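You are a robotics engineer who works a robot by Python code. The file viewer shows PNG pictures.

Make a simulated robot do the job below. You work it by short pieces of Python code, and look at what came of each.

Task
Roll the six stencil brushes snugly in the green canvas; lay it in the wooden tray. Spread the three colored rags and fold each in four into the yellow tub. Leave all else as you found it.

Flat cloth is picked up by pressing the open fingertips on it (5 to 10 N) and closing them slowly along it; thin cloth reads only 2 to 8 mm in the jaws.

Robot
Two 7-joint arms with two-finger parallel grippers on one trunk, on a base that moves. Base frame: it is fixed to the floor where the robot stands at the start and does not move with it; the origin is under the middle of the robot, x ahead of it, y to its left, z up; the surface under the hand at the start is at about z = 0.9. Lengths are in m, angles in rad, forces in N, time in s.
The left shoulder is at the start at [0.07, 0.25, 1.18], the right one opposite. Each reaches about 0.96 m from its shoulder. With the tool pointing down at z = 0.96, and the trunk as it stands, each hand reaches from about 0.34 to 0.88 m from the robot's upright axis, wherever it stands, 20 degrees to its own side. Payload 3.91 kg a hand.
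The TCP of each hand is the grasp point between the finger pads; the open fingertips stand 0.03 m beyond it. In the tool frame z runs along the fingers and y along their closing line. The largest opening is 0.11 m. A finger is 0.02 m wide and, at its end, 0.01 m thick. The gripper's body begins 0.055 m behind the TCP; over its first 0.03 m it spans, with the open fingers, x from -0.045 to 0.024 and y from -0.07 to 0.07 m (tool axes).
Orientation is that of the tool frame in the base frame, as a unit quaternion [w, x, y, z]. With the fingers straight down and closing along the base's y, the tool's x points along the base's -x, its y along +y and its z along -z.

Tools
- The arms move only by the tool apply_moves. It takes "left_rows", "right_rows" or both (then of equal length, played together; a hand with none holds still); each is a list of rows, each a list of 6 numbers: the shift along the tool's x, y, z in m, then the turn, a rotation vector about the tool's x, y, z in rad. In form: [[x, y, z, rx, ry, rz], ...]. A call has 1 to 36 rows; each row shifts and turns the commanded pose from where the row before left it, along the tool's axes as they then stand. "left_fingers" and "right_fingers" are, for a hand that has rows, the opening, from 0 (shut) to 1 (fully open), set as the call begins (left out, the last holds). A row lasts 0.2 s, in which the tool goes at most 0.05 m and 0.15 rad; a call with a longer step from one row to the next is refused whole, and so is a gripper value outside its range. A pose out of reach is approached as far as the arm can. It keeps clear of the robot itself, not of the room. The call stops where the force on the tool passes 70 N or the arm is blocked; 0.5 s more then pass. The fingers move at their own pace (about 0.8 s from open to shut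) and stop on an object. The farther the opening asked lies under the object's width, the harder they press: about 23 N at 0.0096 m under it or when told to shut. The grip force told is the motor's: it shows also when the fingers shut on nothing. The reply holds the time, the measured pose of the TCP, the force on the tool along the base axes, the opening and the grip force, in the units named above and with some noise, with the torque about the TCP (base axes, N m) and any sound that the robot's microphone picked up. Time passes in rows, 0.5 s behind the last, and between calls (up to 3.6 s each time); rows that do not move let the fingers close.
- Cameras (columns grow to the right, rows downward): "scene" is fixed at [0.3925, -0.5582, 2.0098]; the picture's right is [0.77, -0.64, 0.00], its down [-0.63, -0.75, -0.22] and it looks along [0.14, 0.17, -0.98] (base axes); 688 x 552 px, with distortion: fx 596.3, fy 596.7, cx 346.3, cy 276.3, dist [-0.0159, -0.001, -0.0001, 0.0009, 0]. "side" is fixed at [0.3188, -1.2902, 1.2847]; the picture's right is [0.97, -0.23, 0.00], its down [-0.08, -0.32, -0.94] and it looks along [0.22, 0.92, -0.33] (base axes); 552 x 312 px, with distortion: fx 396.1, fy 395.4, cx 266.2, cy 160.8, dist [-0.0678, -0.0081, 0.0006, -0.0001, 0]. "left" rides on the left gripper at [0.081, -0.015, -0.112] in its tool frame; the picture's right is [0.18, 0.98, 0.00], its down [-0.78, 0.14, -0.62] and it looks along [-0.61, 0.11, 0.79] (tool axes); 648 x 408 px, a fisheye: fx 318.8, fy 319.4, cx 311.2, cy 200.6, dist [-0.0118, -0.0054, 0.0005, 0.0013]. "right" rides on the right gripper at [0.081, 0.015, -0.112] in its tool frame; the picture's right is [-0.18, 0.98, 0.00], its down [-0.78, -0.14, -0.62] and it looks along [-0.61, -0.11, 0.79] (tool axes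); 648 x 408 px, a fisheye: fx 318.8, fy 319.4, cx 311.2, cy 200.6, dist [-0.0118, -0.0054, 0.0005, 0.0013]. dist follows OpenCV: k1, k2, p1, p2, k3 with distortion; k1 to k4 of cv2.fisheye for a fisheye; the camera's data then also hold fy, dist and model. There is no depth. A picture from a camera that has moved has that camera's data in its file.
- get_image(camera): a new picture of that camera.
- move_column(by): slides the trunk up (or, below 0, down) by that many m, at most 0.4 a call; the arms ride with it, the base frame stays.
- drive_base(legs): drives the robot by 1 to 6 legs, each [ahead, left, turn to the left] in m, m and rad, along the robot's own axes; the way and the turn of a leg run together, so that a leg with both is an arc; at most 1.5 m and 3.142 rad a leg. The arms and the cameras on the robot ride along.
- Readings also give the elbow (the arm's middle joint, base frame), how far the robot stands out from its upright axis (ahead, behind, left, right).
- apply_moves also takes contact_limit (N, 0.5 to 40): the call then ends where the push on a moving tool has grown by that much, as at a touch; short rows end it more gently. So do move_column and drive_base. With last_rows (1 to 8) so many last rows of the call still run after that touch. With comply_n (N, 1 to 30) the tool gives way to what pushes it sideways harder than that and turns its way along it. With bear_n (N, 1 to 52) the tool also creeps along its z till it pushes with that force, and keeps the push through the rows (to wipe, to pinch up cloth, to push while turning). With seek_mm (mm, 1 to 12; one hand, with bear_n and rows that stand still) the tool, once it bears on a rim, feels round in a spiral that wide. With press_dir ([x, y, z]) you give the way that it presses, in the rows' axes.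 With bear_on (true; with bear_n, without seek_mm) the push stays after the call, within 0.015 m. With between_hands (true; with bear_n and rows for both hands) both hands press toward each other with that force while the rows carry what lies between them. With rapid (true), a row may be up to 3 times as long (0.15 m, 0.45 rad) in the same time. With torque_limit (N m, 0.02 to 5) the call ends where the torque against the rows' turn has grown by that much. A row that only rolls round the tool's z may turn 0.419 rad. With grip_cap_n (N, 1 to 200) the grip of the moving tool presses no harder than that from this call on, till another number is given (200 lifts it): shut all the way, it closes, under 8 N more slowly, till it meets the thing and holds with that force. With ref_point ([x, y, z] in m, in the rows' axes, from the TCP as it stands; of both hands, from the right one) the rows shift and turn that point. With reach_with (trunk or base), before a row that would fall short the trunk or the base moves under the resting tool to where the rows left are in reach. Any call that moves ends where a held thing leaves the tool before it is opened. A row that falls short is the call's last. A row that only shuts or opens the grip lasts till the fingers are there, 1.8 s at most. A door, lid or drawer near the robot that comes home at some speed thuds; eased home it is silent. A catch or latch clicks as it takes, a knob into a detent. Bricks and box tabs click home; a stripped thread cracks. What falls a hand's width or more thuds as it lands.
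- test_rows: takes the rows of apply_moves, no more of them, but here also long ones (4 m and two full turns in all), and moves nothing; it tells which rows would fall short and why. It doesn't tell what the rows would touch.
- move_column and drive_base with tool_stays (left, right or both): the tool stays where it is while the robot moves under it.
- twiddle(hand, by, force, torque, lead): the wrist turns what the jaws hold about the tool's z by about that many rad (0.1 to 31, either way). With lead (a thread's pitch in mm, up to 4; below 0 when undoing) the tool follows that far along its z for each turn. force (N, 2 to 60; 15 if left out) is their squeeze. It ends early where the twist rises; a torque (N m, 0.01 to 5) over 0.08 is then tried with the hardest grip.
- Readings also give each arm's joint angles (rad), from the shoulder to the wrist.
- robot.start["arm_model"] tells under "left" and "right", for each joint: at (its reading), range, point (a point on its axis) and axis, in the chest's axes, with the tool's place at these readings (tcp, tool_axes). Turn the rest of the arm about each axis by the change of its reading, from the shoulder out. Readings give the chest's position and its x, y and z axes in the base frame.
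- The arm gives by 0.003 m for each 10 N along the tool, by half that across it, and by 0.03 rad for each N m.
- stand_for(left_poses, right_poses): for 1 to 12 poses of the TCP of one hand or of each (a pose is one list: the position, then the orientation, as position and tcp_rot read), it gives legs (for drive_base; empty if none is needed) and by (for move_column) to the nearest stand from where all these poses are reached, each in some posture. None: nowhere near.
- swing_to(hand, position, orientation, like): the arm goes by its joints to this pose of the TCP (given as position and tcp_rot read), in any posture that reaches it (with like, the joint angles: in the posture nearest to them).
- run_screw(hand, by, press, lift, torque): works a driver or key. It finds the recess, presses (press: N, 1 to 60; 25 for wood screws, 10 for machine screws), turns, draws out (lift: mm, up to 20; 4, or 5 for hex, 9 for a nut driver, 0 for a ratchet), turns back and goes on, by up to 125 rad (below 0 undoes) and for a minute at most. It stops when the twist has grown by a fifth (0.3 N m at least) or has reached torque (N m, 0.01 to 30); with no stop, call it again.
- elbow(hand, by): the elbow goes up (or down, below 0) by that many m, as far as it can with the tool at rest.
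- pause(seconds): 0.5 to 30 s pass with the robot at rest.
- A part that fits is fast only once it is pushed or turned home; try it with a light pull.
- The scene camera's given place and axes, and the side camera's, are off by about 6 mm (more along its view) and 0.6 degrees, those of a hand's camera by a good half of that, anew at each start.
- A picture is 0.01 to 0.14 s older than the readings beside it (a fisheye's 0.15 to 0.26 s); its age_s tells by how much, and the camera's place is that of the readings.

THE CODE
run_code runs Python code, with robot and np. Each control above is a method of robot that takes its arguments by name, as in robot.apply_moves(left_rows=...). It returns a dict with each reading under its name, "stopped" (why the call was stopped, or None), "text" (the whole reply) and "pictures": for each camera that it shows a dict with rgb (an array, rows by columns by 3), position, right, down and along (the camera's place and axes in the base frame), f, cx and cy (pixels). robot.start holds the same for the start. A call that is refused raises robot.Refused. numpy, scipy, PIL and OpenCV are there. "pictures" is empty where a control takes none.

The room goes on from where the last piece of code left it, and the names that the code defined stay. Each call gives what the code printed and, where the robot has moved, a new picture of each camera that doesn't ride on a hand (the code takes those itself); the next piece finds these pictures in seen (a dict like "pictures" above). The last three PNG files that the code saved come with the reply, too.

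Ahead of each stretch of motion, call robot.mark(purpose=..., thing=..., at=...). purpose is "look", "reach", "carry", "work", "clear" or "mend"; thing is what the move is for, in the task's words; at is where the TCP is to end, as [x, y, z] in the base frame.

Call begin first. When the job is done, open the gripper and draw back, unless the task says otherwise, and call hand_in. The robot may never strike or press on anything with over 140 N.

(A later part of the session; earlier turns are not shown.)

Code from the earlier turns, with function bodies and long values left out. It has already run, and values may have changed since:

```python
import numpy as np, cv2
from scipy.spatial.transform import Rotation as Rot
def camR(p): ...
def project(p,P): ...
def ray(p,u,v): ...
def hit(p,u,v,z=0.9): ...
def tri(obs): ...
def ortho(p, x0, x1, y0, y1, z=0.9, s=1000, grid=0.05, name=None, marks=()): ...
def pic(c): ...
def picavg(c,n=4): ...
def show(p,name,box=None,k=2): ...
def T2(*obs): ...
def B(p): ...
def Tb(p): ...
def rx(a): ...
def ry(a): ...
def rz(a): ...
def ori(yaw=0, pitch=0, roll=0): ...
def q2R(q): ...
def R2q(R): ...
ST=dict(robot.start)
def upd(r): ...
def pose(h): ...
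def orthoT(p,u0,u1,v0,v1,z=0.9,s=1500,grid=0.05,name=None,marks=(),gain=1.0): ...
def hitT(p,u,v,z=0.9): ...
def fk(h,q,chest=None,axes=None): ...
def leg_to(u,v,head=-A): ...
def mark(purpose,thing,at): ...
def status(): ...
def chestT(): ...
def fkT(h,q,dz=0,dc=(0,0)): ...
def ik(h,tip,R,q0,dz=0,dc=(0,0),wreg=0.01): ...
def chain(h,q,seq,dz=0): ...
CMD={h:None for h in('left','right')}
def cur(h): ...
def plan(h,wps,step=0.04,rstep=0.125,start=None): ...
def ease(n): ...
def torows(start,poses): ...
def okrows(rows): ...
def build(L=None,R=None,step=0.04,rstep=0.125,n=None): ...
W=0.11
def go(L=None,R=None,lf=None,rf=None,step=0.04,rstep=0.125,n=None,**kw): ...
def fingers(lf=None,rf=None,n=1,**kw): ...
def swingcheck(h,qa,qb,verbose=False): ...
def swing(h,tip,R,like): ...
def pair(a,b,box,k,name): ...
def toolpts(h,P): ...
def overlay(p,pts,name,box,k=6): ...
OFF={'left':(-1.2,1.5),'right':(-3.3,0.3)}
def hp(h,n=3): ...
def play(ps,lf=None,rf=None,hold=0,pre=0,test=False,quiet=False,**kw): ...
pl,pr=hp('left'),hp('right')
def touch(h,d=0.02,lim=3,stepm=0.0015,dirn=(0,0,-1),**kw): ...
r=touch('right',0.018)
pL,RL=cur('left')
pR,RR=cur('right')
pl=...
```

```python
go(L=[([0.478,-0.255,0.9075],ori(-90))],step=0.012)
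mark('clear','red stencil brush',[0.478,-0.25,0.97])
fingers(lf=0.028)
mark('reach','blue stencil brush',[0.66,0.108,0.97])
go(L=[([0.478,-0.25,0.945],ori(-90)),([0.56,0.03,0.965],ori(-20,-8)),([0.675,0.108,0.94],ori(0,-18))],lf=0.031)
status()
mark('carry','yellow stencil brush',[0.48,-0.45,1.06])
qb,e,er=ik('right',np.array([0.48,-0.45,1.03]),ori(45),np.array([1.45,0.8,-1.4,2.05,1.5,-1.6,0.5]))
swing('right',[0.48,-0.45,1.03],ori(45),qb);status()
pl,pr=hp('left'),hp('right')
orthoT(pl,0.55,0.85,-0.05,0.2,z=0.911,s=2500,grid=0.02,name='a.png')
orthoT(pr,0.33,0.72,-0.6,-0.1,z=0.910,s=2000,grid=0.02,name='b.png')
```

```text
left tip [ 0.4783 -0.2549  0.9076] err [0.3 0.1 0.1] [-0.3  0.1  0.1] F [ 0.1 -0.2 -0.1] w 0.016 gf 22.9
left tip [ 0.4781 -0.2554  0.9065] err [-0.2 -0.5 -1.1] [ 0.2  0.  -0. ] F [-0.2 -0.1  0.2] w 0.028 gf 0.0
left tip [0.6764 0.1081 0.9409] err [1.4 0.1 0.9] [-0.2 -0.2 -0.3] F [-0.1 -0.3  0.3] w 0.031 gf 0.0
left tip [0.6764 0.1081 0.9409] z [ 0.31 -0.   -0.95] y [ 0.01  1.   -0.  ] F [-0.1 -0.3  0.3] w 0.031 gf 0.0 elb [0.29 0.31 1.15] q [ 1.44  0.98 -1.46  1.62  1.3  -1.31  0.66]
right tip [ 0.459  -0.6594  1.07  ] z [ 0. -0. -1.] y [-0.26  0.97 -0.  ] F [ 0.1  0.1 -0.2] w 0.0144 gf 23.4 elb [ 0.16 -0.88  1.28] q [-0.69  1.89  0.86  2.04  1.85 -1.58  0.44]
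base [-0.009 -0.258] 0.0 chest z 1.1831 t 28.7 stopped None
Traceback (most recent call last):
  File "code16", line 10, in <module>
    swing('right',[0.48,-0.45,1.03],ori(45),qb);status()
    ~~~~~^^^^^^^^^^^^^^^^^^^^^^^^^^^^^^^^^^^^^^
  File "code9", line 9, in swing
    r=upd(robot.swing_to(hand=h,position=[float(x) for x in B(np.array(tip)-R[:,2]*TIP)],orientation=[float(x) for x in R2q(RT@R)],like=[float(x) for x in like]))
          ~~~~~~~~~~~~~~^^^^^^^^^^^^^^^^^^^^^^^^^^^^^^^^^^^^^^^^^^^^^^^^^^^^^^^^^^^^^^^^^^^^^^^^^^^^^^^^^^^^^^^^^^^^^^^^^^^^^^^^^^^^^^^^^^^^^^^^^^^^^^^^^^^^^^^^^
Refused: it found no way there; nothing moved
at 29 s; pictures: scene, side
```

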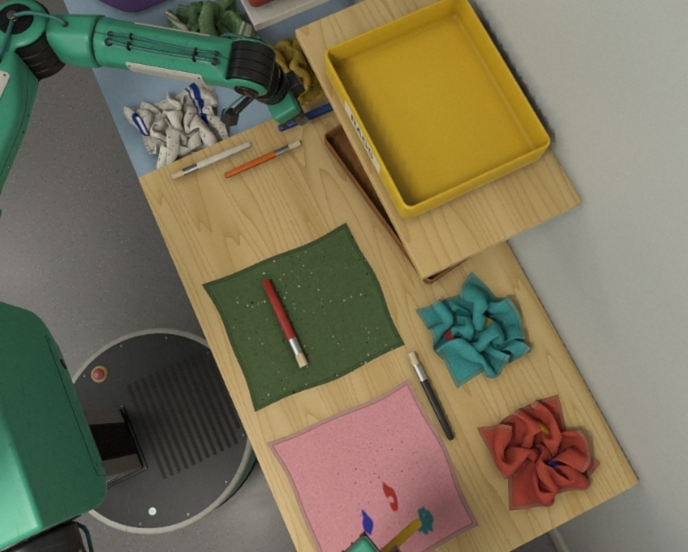

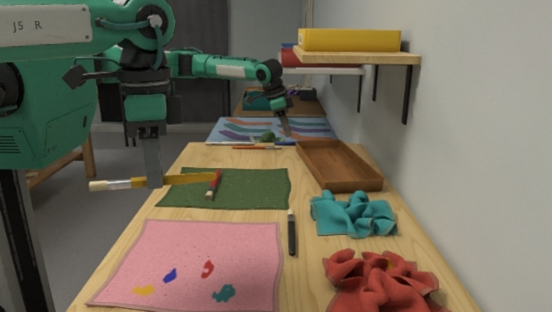

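```python
qR=np.array(ST['right_joint angles'])
for en,yaw in(([0.48,-0.52,1.03],40),([0.47,-0.57,1.03],35),([0.46,-0.62,1.03],30)):
    qb,e,er=ik('right',np.array(en),ori(yaw),np.array([1.45,1.0,-1.35,2.05,1.6,-1.7,0.4]))
    try:
        mark('carry','yellow stencil brush',np.array(en)+[0,0,.03])
        swing('right',en,ori(yaw),qb);print('ok',en);break
    except robot.Refused as ex: print(en,qb.round(2),ex)
status()
pl,pr=hp('left'),hp('right')
orthoT(pl,0.55,0.85,-0.05,0.2,z=0.911,s=2500,grid=0.02,name='a.png')
orthoT(pr,0.33,0.72,-0.6,-0.1,z=0.910,s=2000,grid=0.02,name='b.png')
```

```text
[0.48, -0.52, 1.03] [ 1.52  1.   -1.32  2.08  1.65 -1.77  0.38] it found no way there; nothing moved
[0.47, -0.57, 1.03] [ 1.51  1.13 -1.3   2.09  1.65 -1.76  0.36] it found no way there; nothing moved
[0.46, -0.62, 1.03] [ 1.5   1.25 -1.3   2.09  1.65 -1.76  0.32] it found no way there; nothing moved
left tip [0.6764 0.1081 0.9409] z [ 0.31 -0.   -0.95] y [ 0.01  1.   -0.  ] F [-0.1 -0.3  0.3] w 0.031 gf 0.0 elb [0.29 0.31 1.15] q [ 1.44  0.98 -1.46  1.62  1.3  -1.31  0.66]
right tip [ 0.459  -0.6594  1.07  ] z [ 0. -0. -1.] y [-0.26  0.97 -0.  ] F [ 0.1  0.1 -0.2] w 0.0144 gf 23.4 elb [ 0.16 -0.88  1.28] q [-0.69  1.89  0.86  2.04  1.85 -1.58  0.44]
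base [-0.009 -0.258] 0.0 chest z 1.1831 t 28.7 stopped None
at 29 s; pictures: scene, side, a.png, b.png
```

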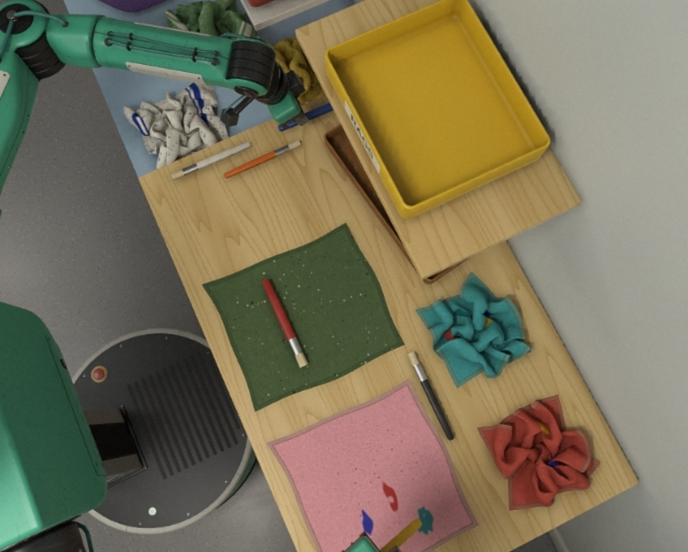

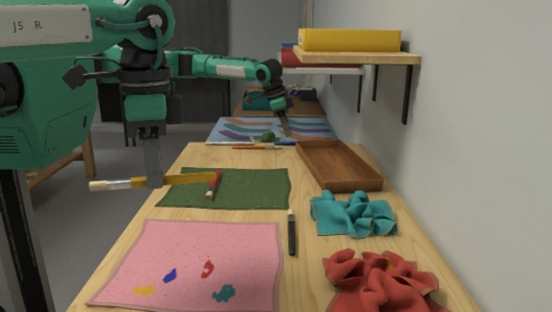

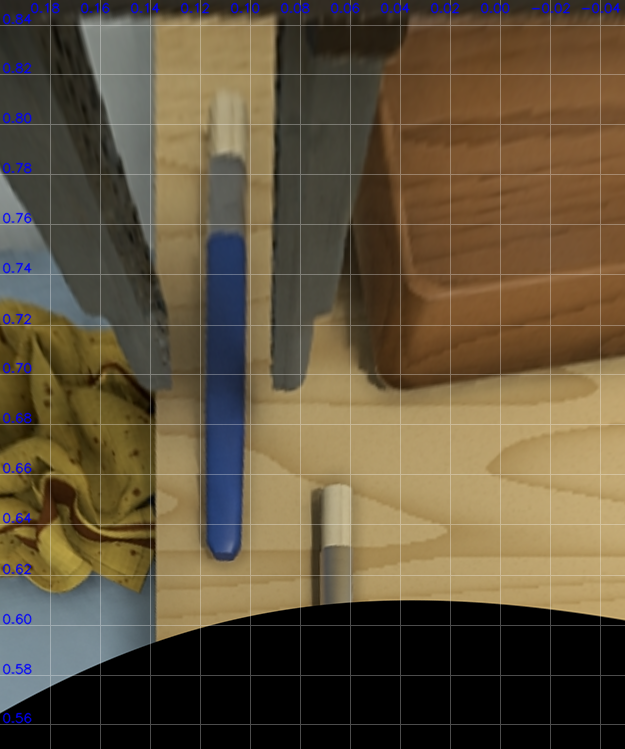

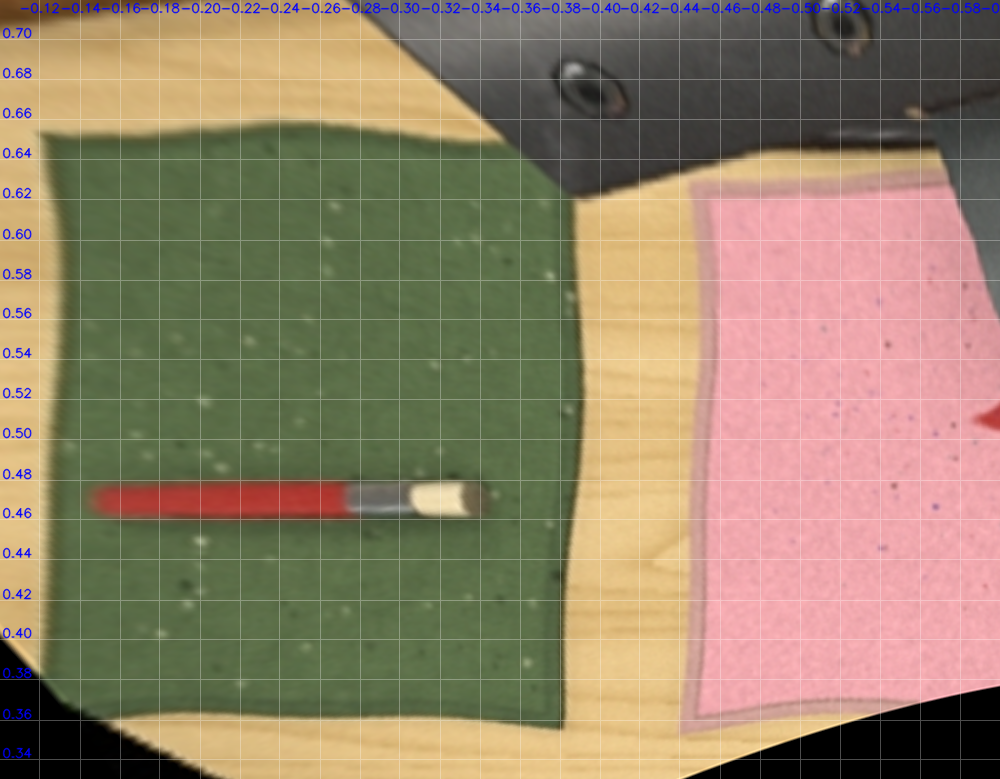

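```python
qR=np.array(ST['right_joint angles'])
c=[]
for en in([0.48,-0.52,0.99],[0.47,-0.58,0.99],[0.46,-0.62,1.0],[0.48,-0.48,0.98]):
  for j1 in(0.6,0.9,1.2,1.5):
    qb,e,er=ik('right',np.array(en),ori(30),np.array([j1,1.0,-0.9*j1,2.05,1.0+0.4*j1,-1.7,0.4]))
    tr=np.array([fkT('right',qR+(qb-qR)*t)[0] for t in np.linspace(0,1,21)])
    print(en,qb.round(2),round(e,3),'zmin',tr[:,2].min().round(3),'vmin',tr[:,1].min().round(2))
    c.append((en,qb,tr[:,2].min()))
```

```text
[0.48, -0.52, 0.99] [ 1.04  0.89 -0.84  2.09  1.42 -1.99  0.53] 0.0 zmin 0.964 vmin -0.74
[0.48, -0.52, 0.99] [ 1.06  0.9  -0.87  2.09  1.43 -1.97  0.53] 0.0 zmin 0.964 vmin -0.74
[0.48, -0.52, 0.99] [ 1.25  0.97 -1.1   2.09  1.51 -1.83  0.55] 0.0 zmin 0.968 vmin -0.73
[0.48, -0.52, 0.99] [ 1.47  1.01 -1.38  2.09  1.58 -1.69  0.55] 0.0 zmin 0.97 vmin -0.72
[0.47, -0.58, 0.99] [ 0.93  1.01 -0.7   2.1   1.43 -1.99  0.39] 0.0 zmin 0.976 vmin -0.74
[0.47, -0.58, 0.99] [ 1.01  1.05 -0.81  2.1   1.46 -1.93  0.4 ] 0.0 zmin 0.977 vmin -0.74
[0.47, -0.58, 0.99] [ 1.22  1.13 -1.07  2.1   1.53 -1.8   0.41] 0.0 zmin 0.978 vmin -0.73
[0.47, -0.58, 0.99] [ 1.46  1.16 -1.37  2.1   1.59 -1.68  0.41] 0.0 zmin 0.978 vmin -0.73
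[0.46, -0.62, 1.0] [ 0.86  1.1  -0.6   2.1   1.46 -1.99  0.3 ] 0.0 zmin 0.991 vmin -0.74
[0.46, -0.62, 1.0] [ 0.98  1.16 -0.76  2.1   1.5  -1.9   0.31] 0.0 zmin 0.992 vmin -0.74
[0.46, -0.62, 1.0] [ 1.21  1.23 -1.05  2.1   1.56 -1.79  0.32] 0.0 zmin 0.993 vmin -0.74
[0.46, -0.62, 1.0] [ 1.47  1.26 -1.35  2.1   1.61 -1.69  0.32] 0.0 zmin 0.991 vmin -0.73
[0.48, -0.48, 0.98] [ 1.06  0.8  -0.9   2.09  1.39 -1.99  0.61] 0.0 zmin 0.949 vmin -0.74
[0.48, -0.48, 0.98] [ 1.07  0.8  -0.91  2.09  1.4  -1.98  0.62] 0.0 zmin 0.949 vmin -0.73
[0.48, -0.48, 0.98] [ 1.25  0.88 -1.13  2.09  1.48 -1.83  0.64] 0.0 zmin 0.955 vmin -0.73
[0.48, -0.48, 0.98] [ 1.46  0.92 -1.39  2.09  1.56 -1.68  0.64] 0.0 zmin 0.959 vmin -0.72
at 29 s; pictures: none, as the robot has not moved
```

```python
for i in(15,3,7,6,11,10,9):
    en,qb,_=c[i]
    try:
        mark('carry','yellow stencil brush',np.array(en)+[0,0,.03])
        swing('right',en,ori(30),qb);print('ok',en);break
    except robot.Refused as ex: print(en,qb.round(2),ex)
status()
```

```text
[0.48, -0.48, 0.98] [ 1.46  0.92 -1.39  2.09  1.56 -1.68  0.64] it found no way there; nothing moved
[0.48, -0.52, 0.99] [ 1.47  1.01 -1.38  2.09  1.58 -1.69  0.55] it found no way there; nothing moved
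[0.47, -0.58, 0.99] [ 1.46  1.16 -1.37  2.1   1.59 -1.68  0.41] it found no way there; nothing moved
[0.47, -0.58, 0.99] [ 1.22  1.13 -1.07  2.1   1.53 -1.8   0.41] it found no way there; nothing moved
[0.46, -0.62, 1.0] [ 1.47  1.26 -1.35  2.1   1.61 -1.69  0.32] it found no way there; nothing moved
[0.46, -0.62, 1.0] [ 1.21  1.23 -1.05  2.1   1.56 -1.79  0.32] it found no way there; nothing moved
None
ok [0.46, -0.62, 1.0]
left tip [0.6766 0.1085 0.9409] z [ 0.31 -0.01 -0.95] y [ 0.01  1.   -0.  ] F [-0.1 -0.   0.1] w 0.031 gf 0.0 elb [0.29 0.31 1.15] q [ 1.44  0.98 -1.46  1.62  1.3  -1.31  0.66]
right tip [ 0.4594 -0.6195  1.0001] z [-0.    0.01 -1.  ] y [-0.5   0.87  0.01] F [-0.1 -0.   0.1] w 0.0144 gf 23.2 elb [ 0.21 -0.87  1.1 ] q [ 0.97  1.16 -0.74  2.11  1.51 -1.91  0.33]
base [-0.008 -0.258] 0.0 chest z 1.1841 t 33.8 stopped None
at 34 s; pictures: scene, side
```

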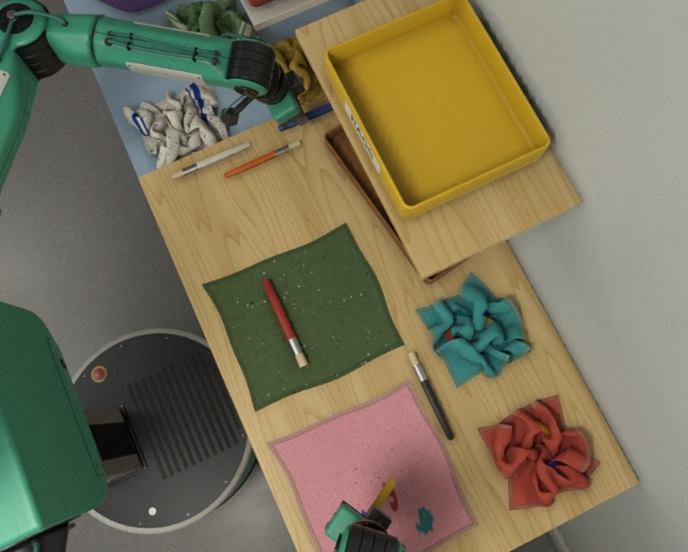

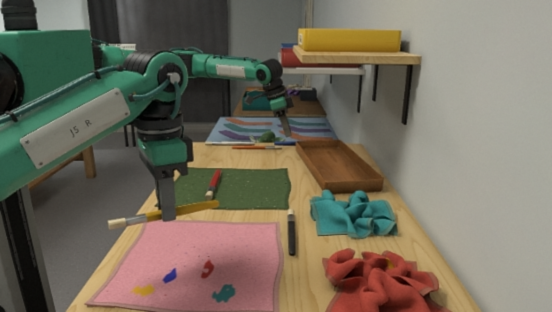

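```python
mark('carry','yellow stencil brush',[0.49,-0.255,0.96])
go(L=[([0.70,0.109,0.925],ori(0,-18)),([0.714,0.1095,0.9078],ori(0,-18))],R=[([0.485,-0.33,0.965],ori(80)),([0.49,-0.255,0.935],ori(90))])
pl,pr=hp('left'),hp('right')
show(pl,'a.png',k=1.5)
orthoT(pr,0.42,0.56,-0.38,-0.13,z=0.910,s=4000,grid=0.01,name='b.png');show(pr,'c.png',k=1.5);status()
```

```text
left tip [0.714  0.1087 0.9073] err [ 0.  -0.8 -0.5] [0.  0.4 0.2] F [-0.2 -0.1  0.1] w 0.031 gf 0.0
right tip [ 0.4887 -0.2554  0.9329] err [-1.3 -0.4 -2.1] [-0.4  0.   0.4] F [-0.1 -0.1  0. ] w 0.0144 gf 23.0
left tip [0.714  0.1087 0.9073] z [ 0.3   0.   -0.95] y [-0.  1.  0.] F [-0.2 -0.1  0.1] w 0.031 gf 0.0 elb [0.32 0.29 1.14] q [ 1.4   0.88 -1.47  1.46  1.29 -1.26  0.61]
right tip [ 0.4887 -0.2554  0.9329] z [-0.   -0.01 -1.  ] y [-1.   -0.01  0.  ] F [-0.1 -0.1  0. ] w 0.0144 gf 23.0 elb [ 0.43 -0.62  1.1 ] q [ 1.35  0.33 -1.4   1.85  1.39 -1.73 -0.09]
base [-0.009 -0.258] 0.0 chest z 1.1847 t 37.0 stopped None
at 37 s; pictures: scene, side, a.png, b.png, c.png
```

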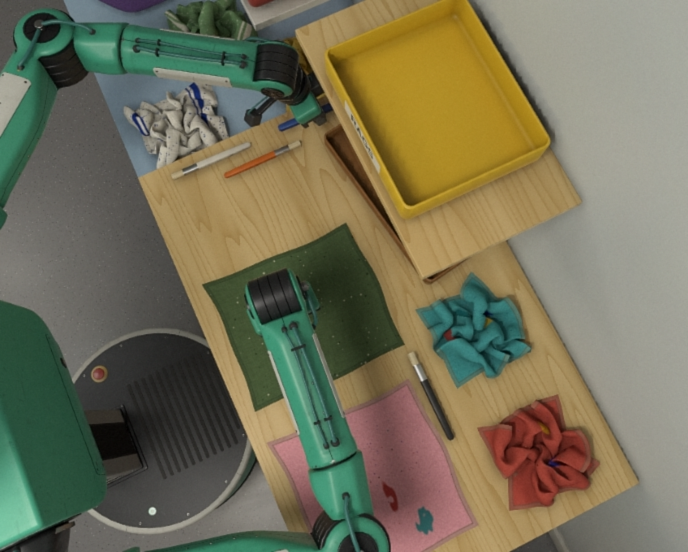

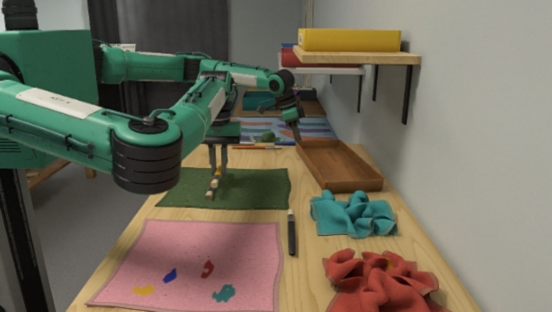

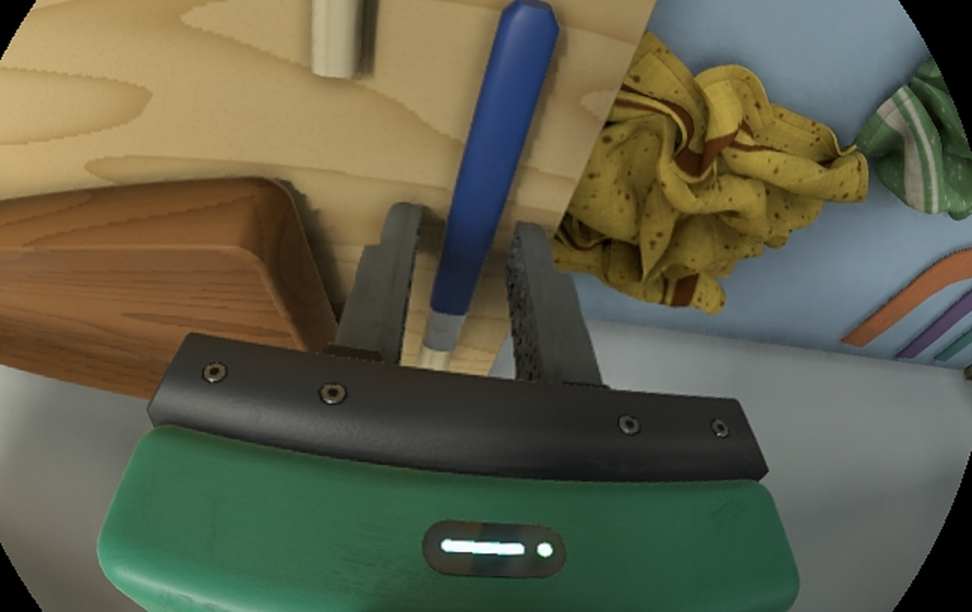

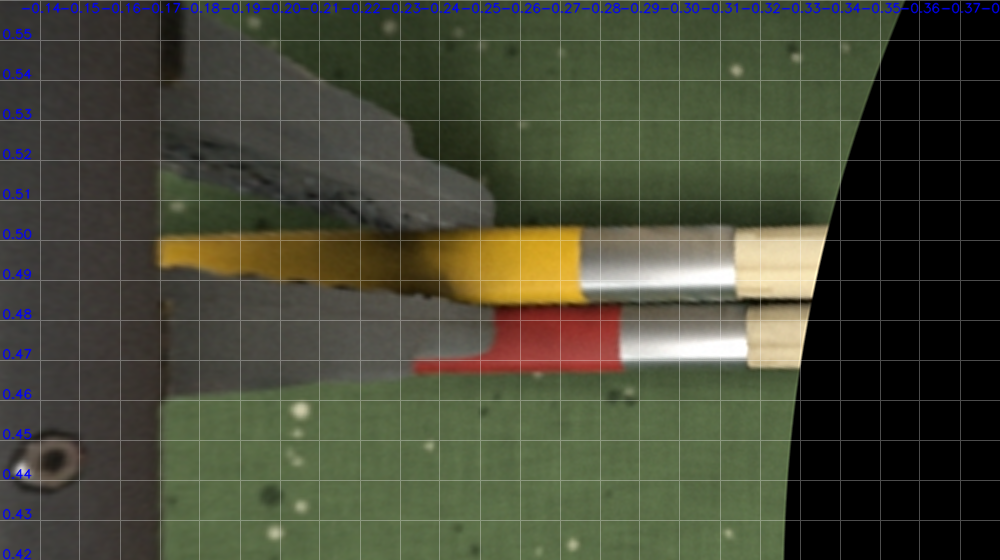

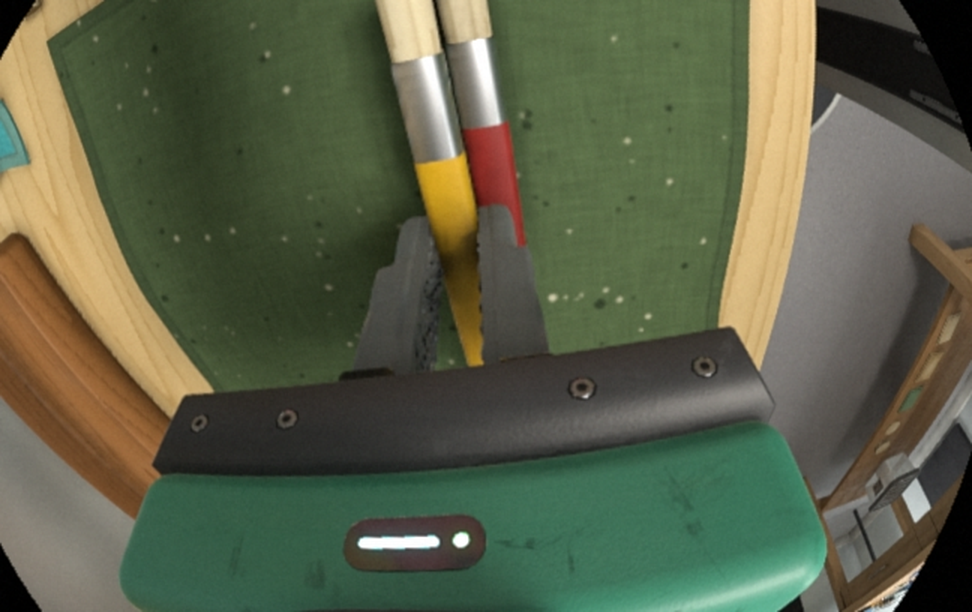

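```python
pL,RL=cur('left')
go(L=[(pL,RL)],R=[([0.4918,-0.256,0.9195],ori(90))],step=0.008,lf=0)
mark('clear','yellow stencil brush',[0.4918,-0.256,0.95])
fingers(rf=0.022)
print('blue',ST['left_grip_width'])
if ST['left_grip_width']>0.01:
    mark('carry','blue stencil brush',[0.508,-0.25,0.965])
    go(L=[([0.69,0.108,0.928],ori(0,-18)),([0.60,0.085,0.955],ori(0,-18)),([0.53,-0.10,0.965],rz(-62)@ori(0,-18)),([0.507,-0.25,0.942],rz(-90)@ori(0,-18))],
       R=[([0.492,-0.26,0.945],ori(90)),([0.55,-0.43,0.96],ori(90)),([0.66,-0.487,0.94],ori(90))],rf=0.027)
    pl,pr=hp('left'),hp('right')
    orthoT(pl,0.42,0.56,-0.38,-0.13,z=0.913,s=4000,grid=0.01,name='a.png')
    orthoT(pr,0.58,0.76,-0.62,-0.36,z=0.907,s=4000,grid=0.01,name='b.png');show(pl,'c.png',k=1.5);status()
```

```text
left tip [0.7137 0.1091 0.9068] err [-0.3  0.4 -0.5] [ 0.1 -0.1 -0.1] F [0.1 0.  0.1] w 0.0152 gf 23.0
right tip [ 0.4914 -0.2567  0.9191] err [-0.4 -0.7 -0.4] [-0.1 -0.1 -0. ] F [-0.  -0.3  0. ] w 0.0144 gf 22.9
right tip [ 0.4921 -0.2565  0.9193] err [0.8 0.2 0.2] [0. 0. 0.] F [-0.2 -0.4  0.2] w 0.0224 gf 0.1
blue 0.0152
left tip [ 0.5073 -0.2506  0.9423] err [ 0.3 -0.6  0.3] [-0.1  0.1  0.2] F [ 0.1 -0.3  0.1] w 0.0152 gf 23.2
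right tip [ 0.6593 -0.4872  0.9392] err [-0.7 -0.2 -0.8] [ 0.2  0.  -0.1] F [0.  0.  0.1] w 0.0274 gf 0.1
left tip [ 0.5073 -0.2506  0.9423] z [-0.   -0.31 -0.95] y [ 1.  0. -0.] F [ 0.1 -0.3  0.1] w 0.0152 gf 23.2 elb [0.41 0.18 1.14] q [ 1.44  0.52 -1.49  1.91  1.52 -1.31 -0.2 ]
right tip [ 0.6593 -0.4872  0.9392] z [-0.  0. -1.] y [-1.  0.  0.] F [0.  0.  0.1] w 0.0274 gf 0.1 elb [ 0.38 -0.74  1.13] q [ 1.38  0.66 -1.34  1.48  1.41 -1.67 -0.77]
base [-0.009 -0.258] 0.0 chest z 1.1837 t 43.3 stopped None
at 43 s; pictures: scene, side, a.png, b.png, c.png
```

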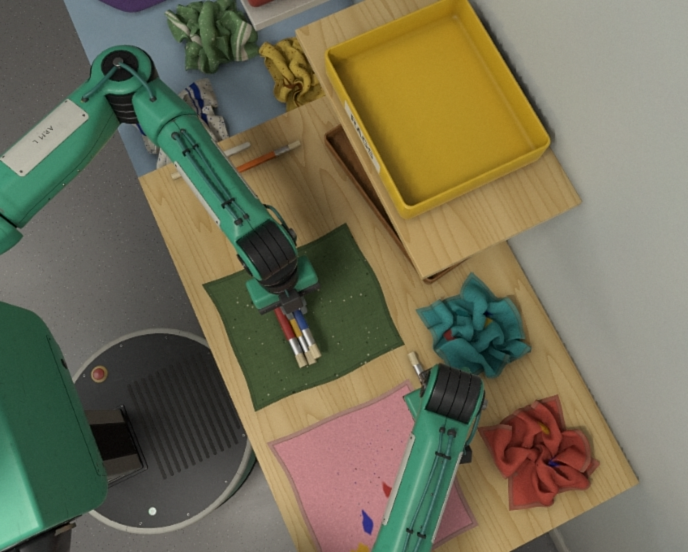

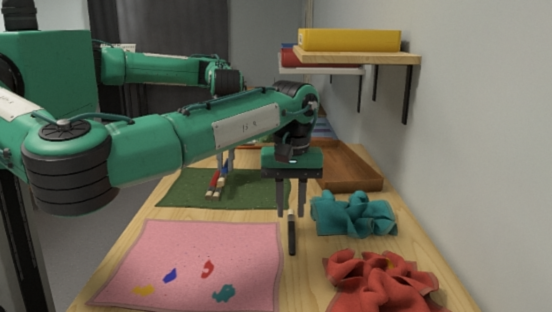

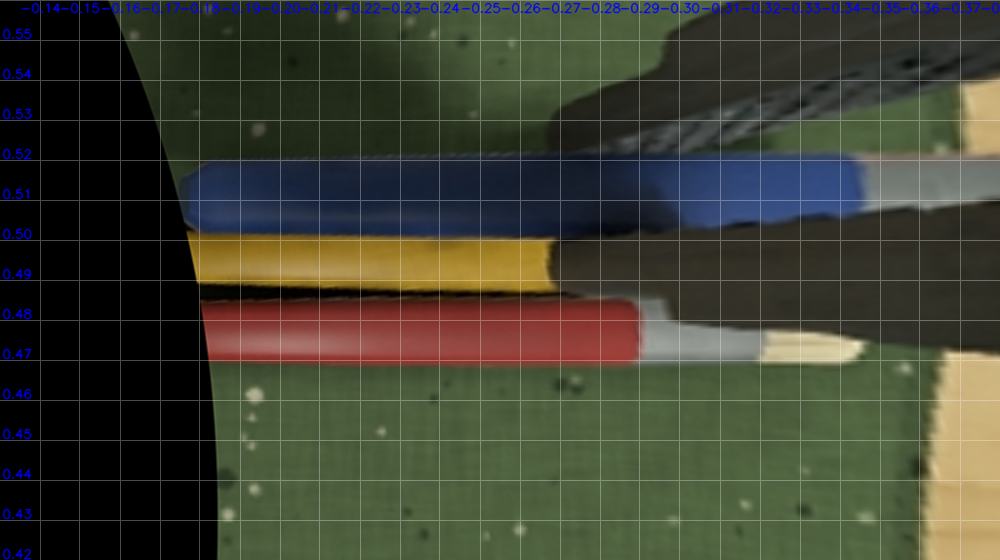

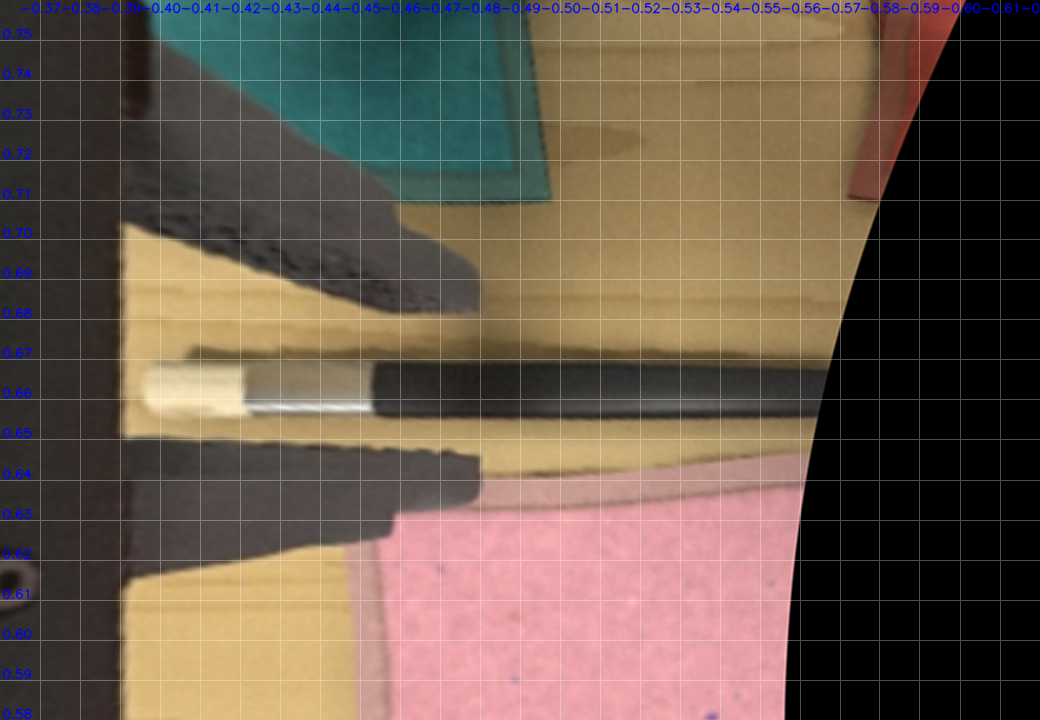

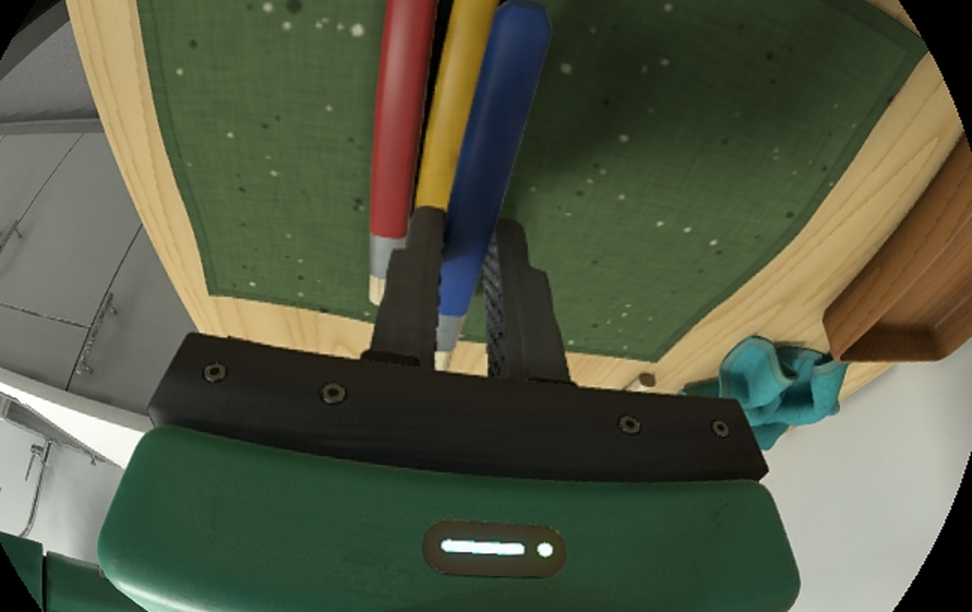

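```python
go(L=[([0.510,-0.251,0.924],rz(-90)@ori(0,-18))],R=[([0.662,-0.484,0.925],ori(90)),([0.6622,-0.484,0.9025],ori(90))],step=0.015)
mark('reach','black stencil brush',[0.662,-0.484,0.932])
fingers(lf=0.023,rf=0,n=3)
if ST['right_grip_width']>0.008:
    mark('carry','black stencil brush',[0.484,-0.255,0.97])
    go(L=[([0.51,-0.245,0.95],rz(-90)@ori(0,-18)),([0.49,-0.02,0.965],ori(-25,-3)),([0.478,0.105,0.945],ori(0))],
       R=[([0.655,-0.483,0.935],ori(90)),([0.56,-0.44,0.96],ori(90)),([0.495,-0.31,0.96],ori(90)),([0.483,-0.255,0.942],ori(90))],lf=0.03)
    pl,pr=hp('left'),hp('right')
    orthoT(pr,0.42,0.56,-0.38,-0.13,z=0.910,s=4000,grid=0.01,name='a.png')
    orthoT(pl,0.38,0.68,0.0,0.2,z=0.909,s=3000,grid=0.01,name='b.png');show(pr,'c.png',k=1.5);status()
```

```text
left tip [ 0.5099 -0.2516  0.9245] err [-0.1 -0.6  0.5] [ 0.  -0.1 -0.1] F [-0.  -0.2 -0.1] w 0.0152 gf 22.5
right tip [ 0.6619 -0.4841  0.9019] err [-0.3 -0.1 -0.6] [ 0.2  0.  -0.1] F [-0.1 -0.4  0.6] w 0.0274 gf 0.0
left tip [ 0.5103 -0.2513  0.9241] err [ 0.4  0.3 -0.3] [ 0.2  0.  -0.1] F [-0.1 -0.1  0.3] w 0.0232 gf 0.2
right tip [ 0.6624 -0.484   0.9029] err [0.5 0.1 1. ] [0. 0. 0.] F [ 0.3 -0.2  0.1] w 0.0136 gf 23.0
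left tip [0.4779 0.106  0.9441] err [-0.1  1.  -0.9] [-0.1  0.1 -0.1] F [-0.  -0.3 -0.1] w 0.0302 gf 0.1
right tip [ 0.4817 -0.256   0.9411] err [-1.3 -1.  -0.9] [-0.2 -0.  -0. ] F [-0.1 -0.   0.1] w 0.0136 gf 23.3
left tip [0.4779 0.106  0.9441] z [-0. -0. -1.] y [ 0.  1. -0.] F [-0.  -0.3 -0.1] w 0.0302 gf 0.1 elb [0.21 0.36 1.17] q [ 1.5   1.23 -1.54  2.06  1.53 -1.55  0.83]
right tip [ 0.4817 -0.256   0.9411] z [ 0. -0. -1.] y [-1.  0. -0.] F [-0.1 -0.   0.1] w 0.0136 gf 23.3 elb [ 0.44 -0.62  1.11] q [ 1.36  0.34 -1.39  1.87  1.41 -1.74 -0.06]
base [-0.009 -0.258] 0.0 chest z 1.1838 t 49.5 stopped None
at 50 s; pictures: scene, side, a.png, b.png, c.png
```

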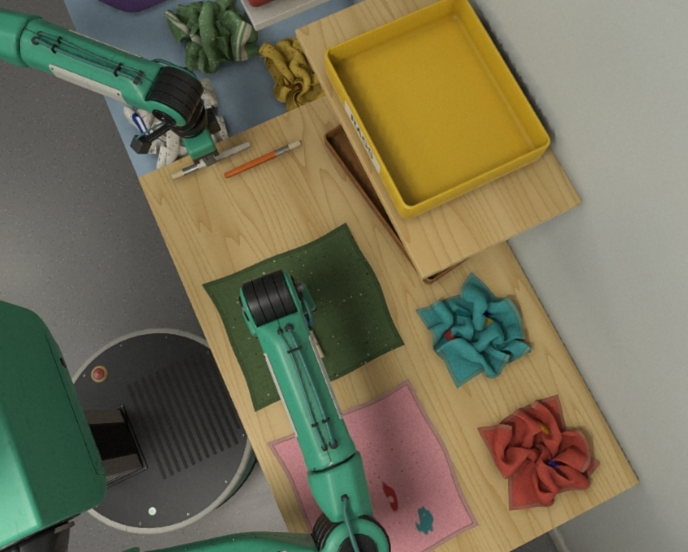

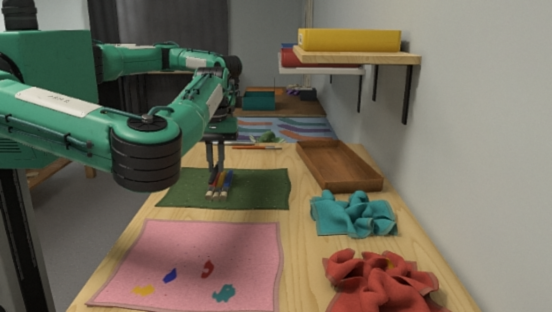

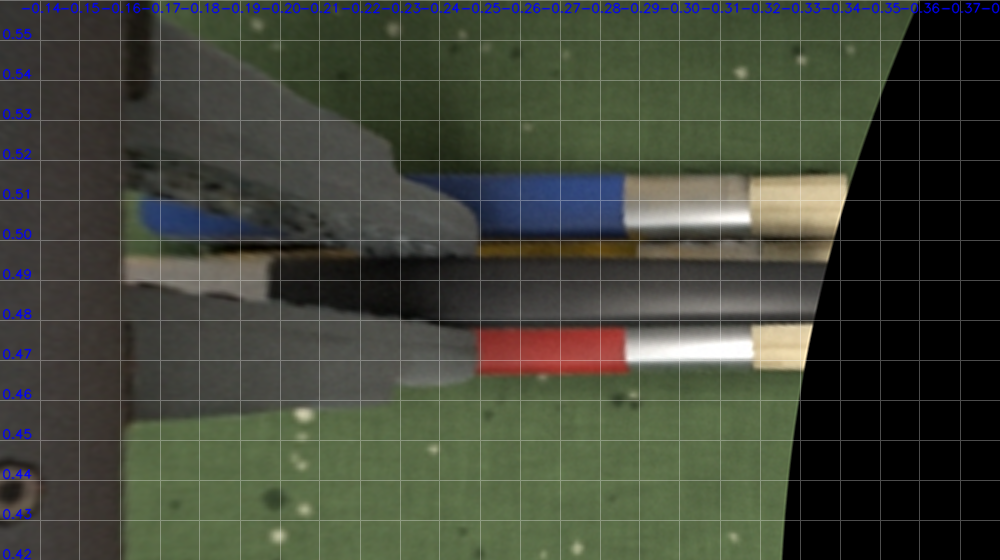

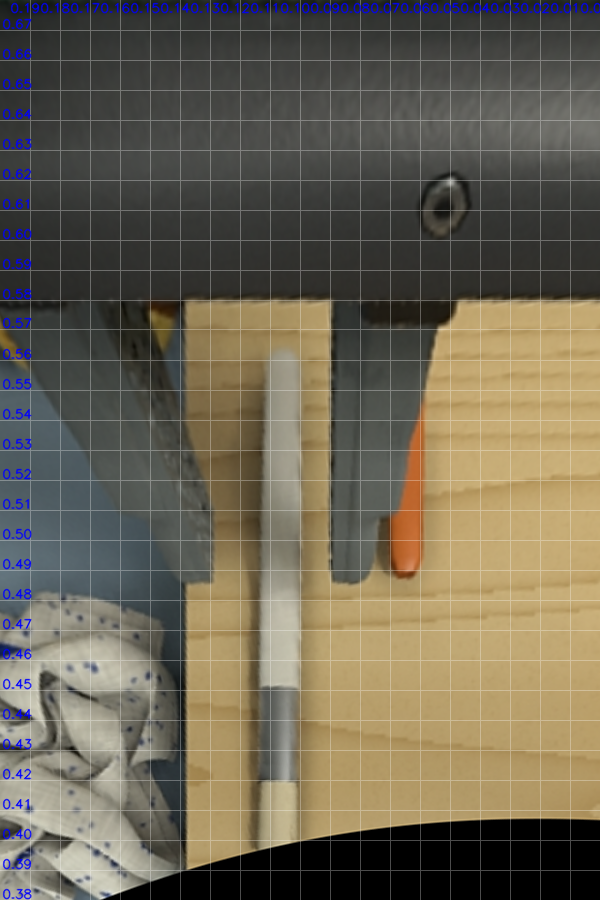

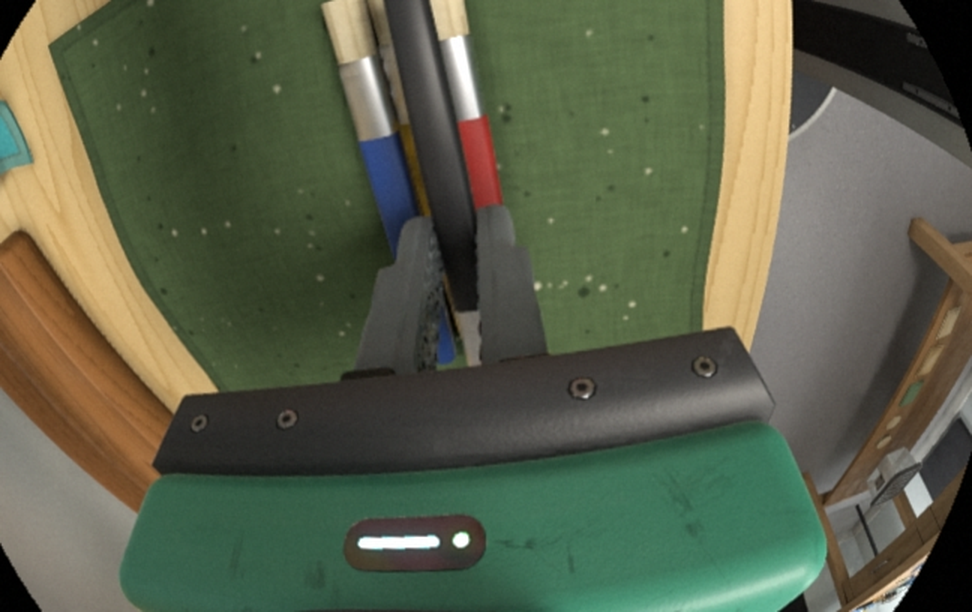

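```python
go(L=[([0.48,0.1068,0.925],ori(-0.6)),([0.48,0.1068,0.9045],ori(-0.6))],R=[([0.4838,-0.255,0.9197],ori(90))],step=0.012)
mark('reach','white stencil brush',[0.48,0.107,0.935])
fingers(lf=0,rf=0.021,n=3)
if ST['left_grip_width']>0.008:
    mark('carry','white stencil brush',[0.50,-0.255,0.975])
    go(L=[([0.48,0.10,0.94],ori(-3)),([0.495,-0.08,0.97],ori(-60)),([0.502,-0.255,0.948],ori(-90))],
       R=[([0.484,-0.258,0.95],ori(90)),([0.45,-0.40,0.975],ori(90)),([0.42,-0.46,0.975],ori(90))])
    pl,pr=hp('left'),hp('right')
    orthoT(pl,0.42,0.56,-0.38,-0.13,z=0.92,s=4000,grid=0.01,name='a.png')
    show(pr,'b.png',k=2);show(pl,'c.png',k=1.5);status()
```

```text
left tip [0.4799 0.1062 0.9042] err [-0.1 -0.6 -0.3] [0.3 0.  0. ] F [ 0.2 -0.   0.3] w 0.0302 gf 0.0
right tip [ 0.4843 -0.2545  0.9197] err [0.5 0.5 0. ] [-0.2 -0.  -0. ] F [-0.2  0.   0.2] w 0.0136 gf 23.3
left tip [0.4797 0.1065 0.9043] err [-0.3  0.2  0.1] [-0.3 -0.5 -0. ] F [-0.1 -0.3  0.1] w 0.0128 gf 23.2
right tip [ 0.4839 -0.254   0.9199] err [-0.4  0.5  0.2] [-0.   0.2  0.4] F [-0.  -0.2  0.1] w 0.0206 gf 0.0
left tip [ 0.5025 -0.2559  0.9485] err [ 0.5 -0.9  0.5] [-0.2  0.1 -0. ] F [-0.  -0.2 -0.2] w 0.0128 gf 23.2
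right tip [ 0.4186 -0.4615  0.9736] err [-1.4 -1.5 -1.4] [ 0.3  0.  -0. ] F [-0.   0.1  0.4] w 0.0206 gf 0.0
left tip [ 0.5025 -0.2559  0.9485] z [-0. -0. -1.] y [ 1. -0. -0.] F [-0.  -0.2 -0.2] w 0.0128 gf 23.2 elb [0.44 0.11 1.17] q [ 1.51  0.35 -1.55  1.82  1.52 -1.58 -0.11]
right tip [ 0.4186 -0.4615  0.9736] z [-0.    0.01 -1.  ] y [-1.  0.  0.] F [-0.   0.1  0.4] w 0.0206 gf 0.0 elb [ 0.31 -0.81  1.14] q [ 1.34  0.92 -1.29  2.28  1.53 -1.73 -0.23]
base [-0.009 -0.258] 0.0 chest z 1.1874 t 54.9 stopped None
at 55 s; pictures: scene, side, a.png, b.png, c.png
```

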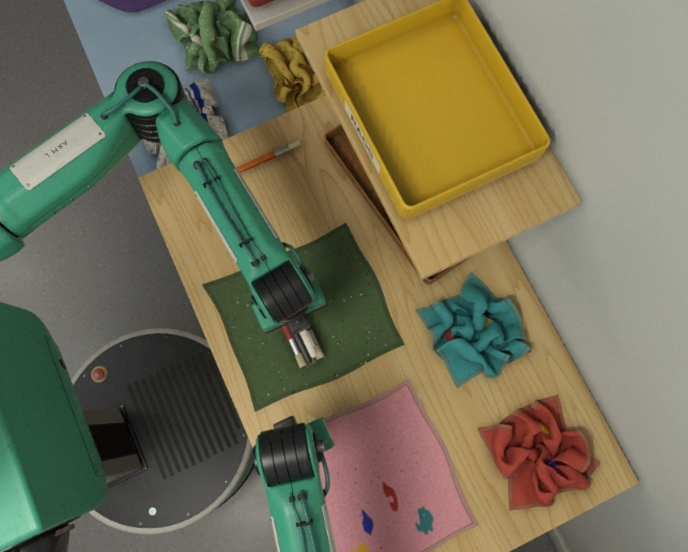

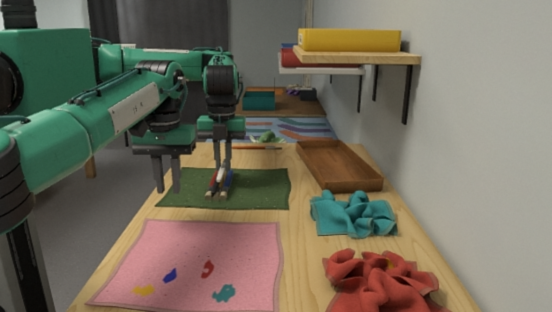

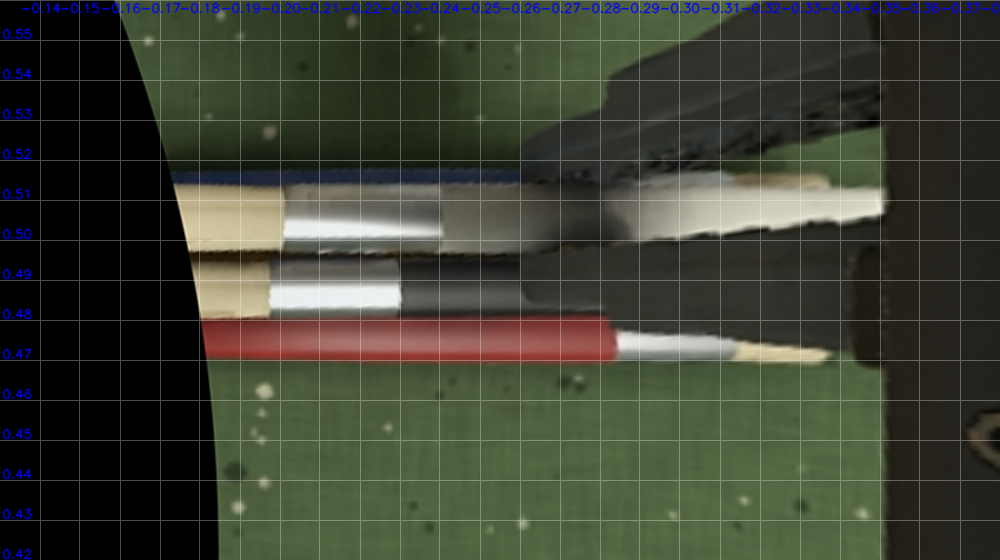

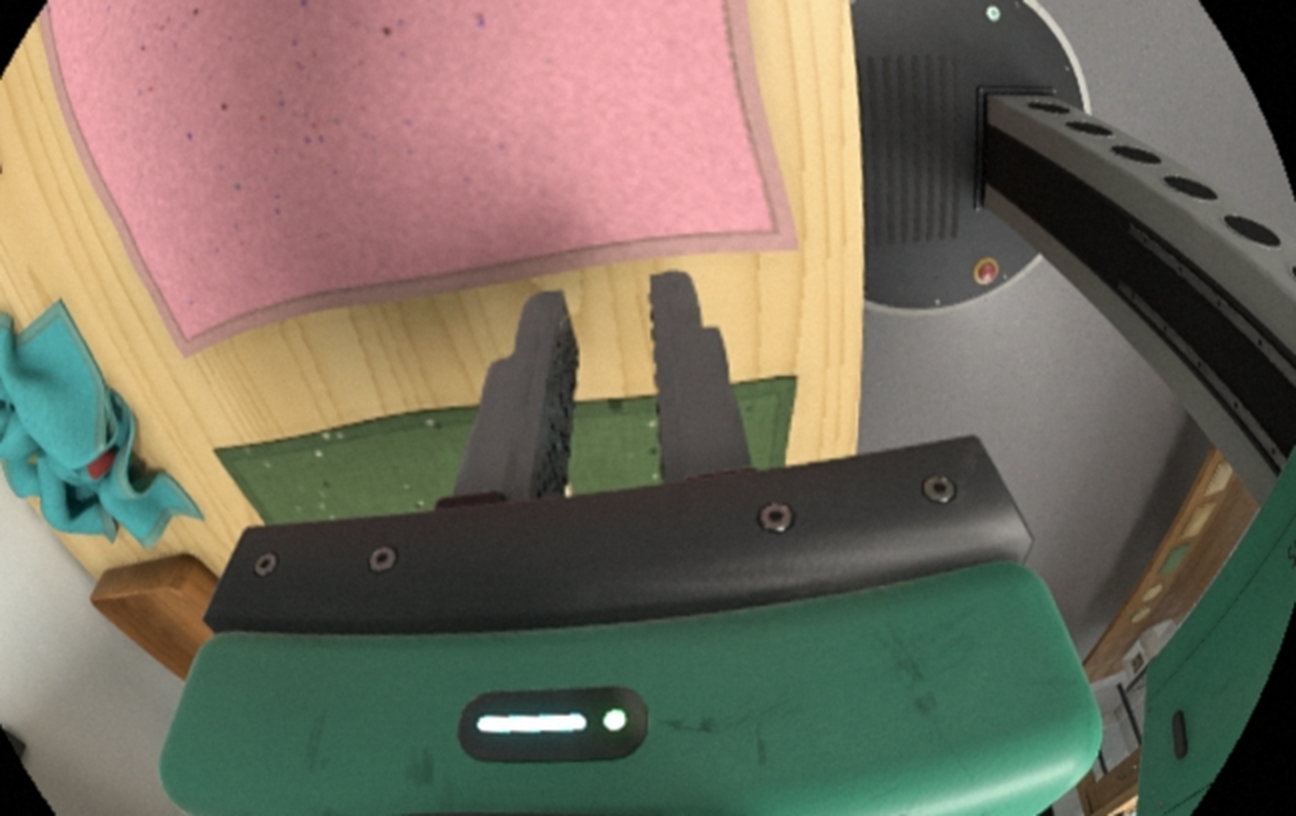

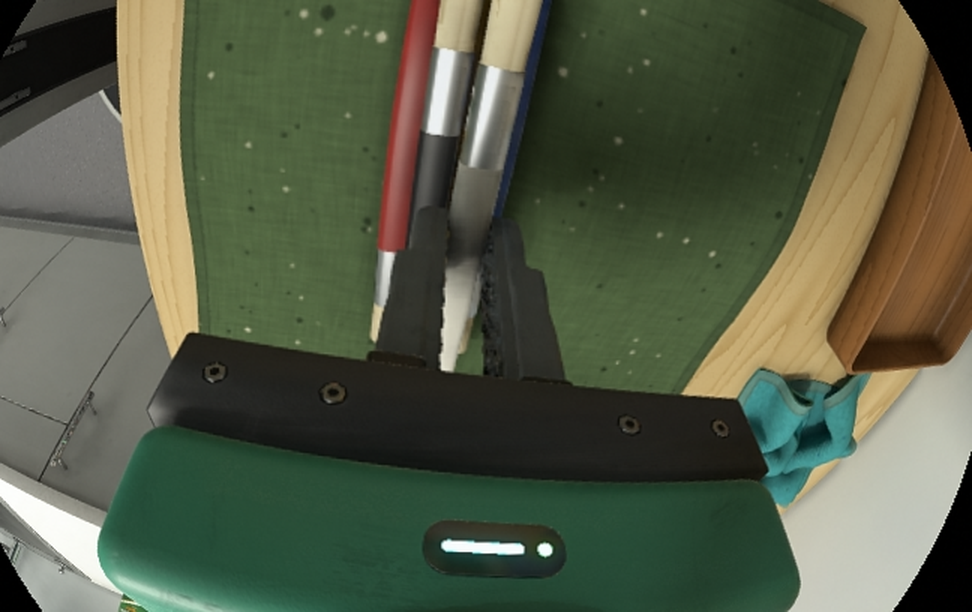

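```python
go(L=[([0.5025,-0.255,0.9333],ori(-90))],step=0.01)
mark('clear','white stencil brush',[0.5025,-0.255,0.963])
fingers(lf=0.02)
pl=hp('left');show(pl,'c.png',k=1.5)
mark('reach','orange stencil brush',[0.572,0.065,0.97])
go(L=[([0.503,-0.25,0.958],ori(-90)),([0.535,-0.05,0.965],ori(-30)),([0.57,0.064,0.94],ori(0))],lf=0.03)
pl=hp('left')
orthoT(pl,0.46,0.70,-0.04,0.16,z=0.909,s=4000,grid=0.01,name='a.png')
show(picavg('scene'),'b.png',(190,210,420,420),4)
```

```text
left tip [ 0.5027 -0.2539  0.9332] err [ 0.2  1.1 -0.1] [ 0.3  0.  -0. ] F [ 0.1 -0.1  0.1] w 0.0128 gf 22.5
left tip [ 0.5031 -0.2541  0.9329] err [ 0.4 -0.2 -0.3] [-0.1  0.1  0. ] F [ 0.3 -0.3 -0.2] w 0.0198 gf 0.1
left tip [0.5689 0.0643 0.9405] err [-1.1  0.3  0.5] [-0.2  0.3  0.2] F [ 0.2 -0.1  0.1] w 0.0298 gf 0.1
at 61 s; pictures: scene, side, c.png, a.png, b.png
```

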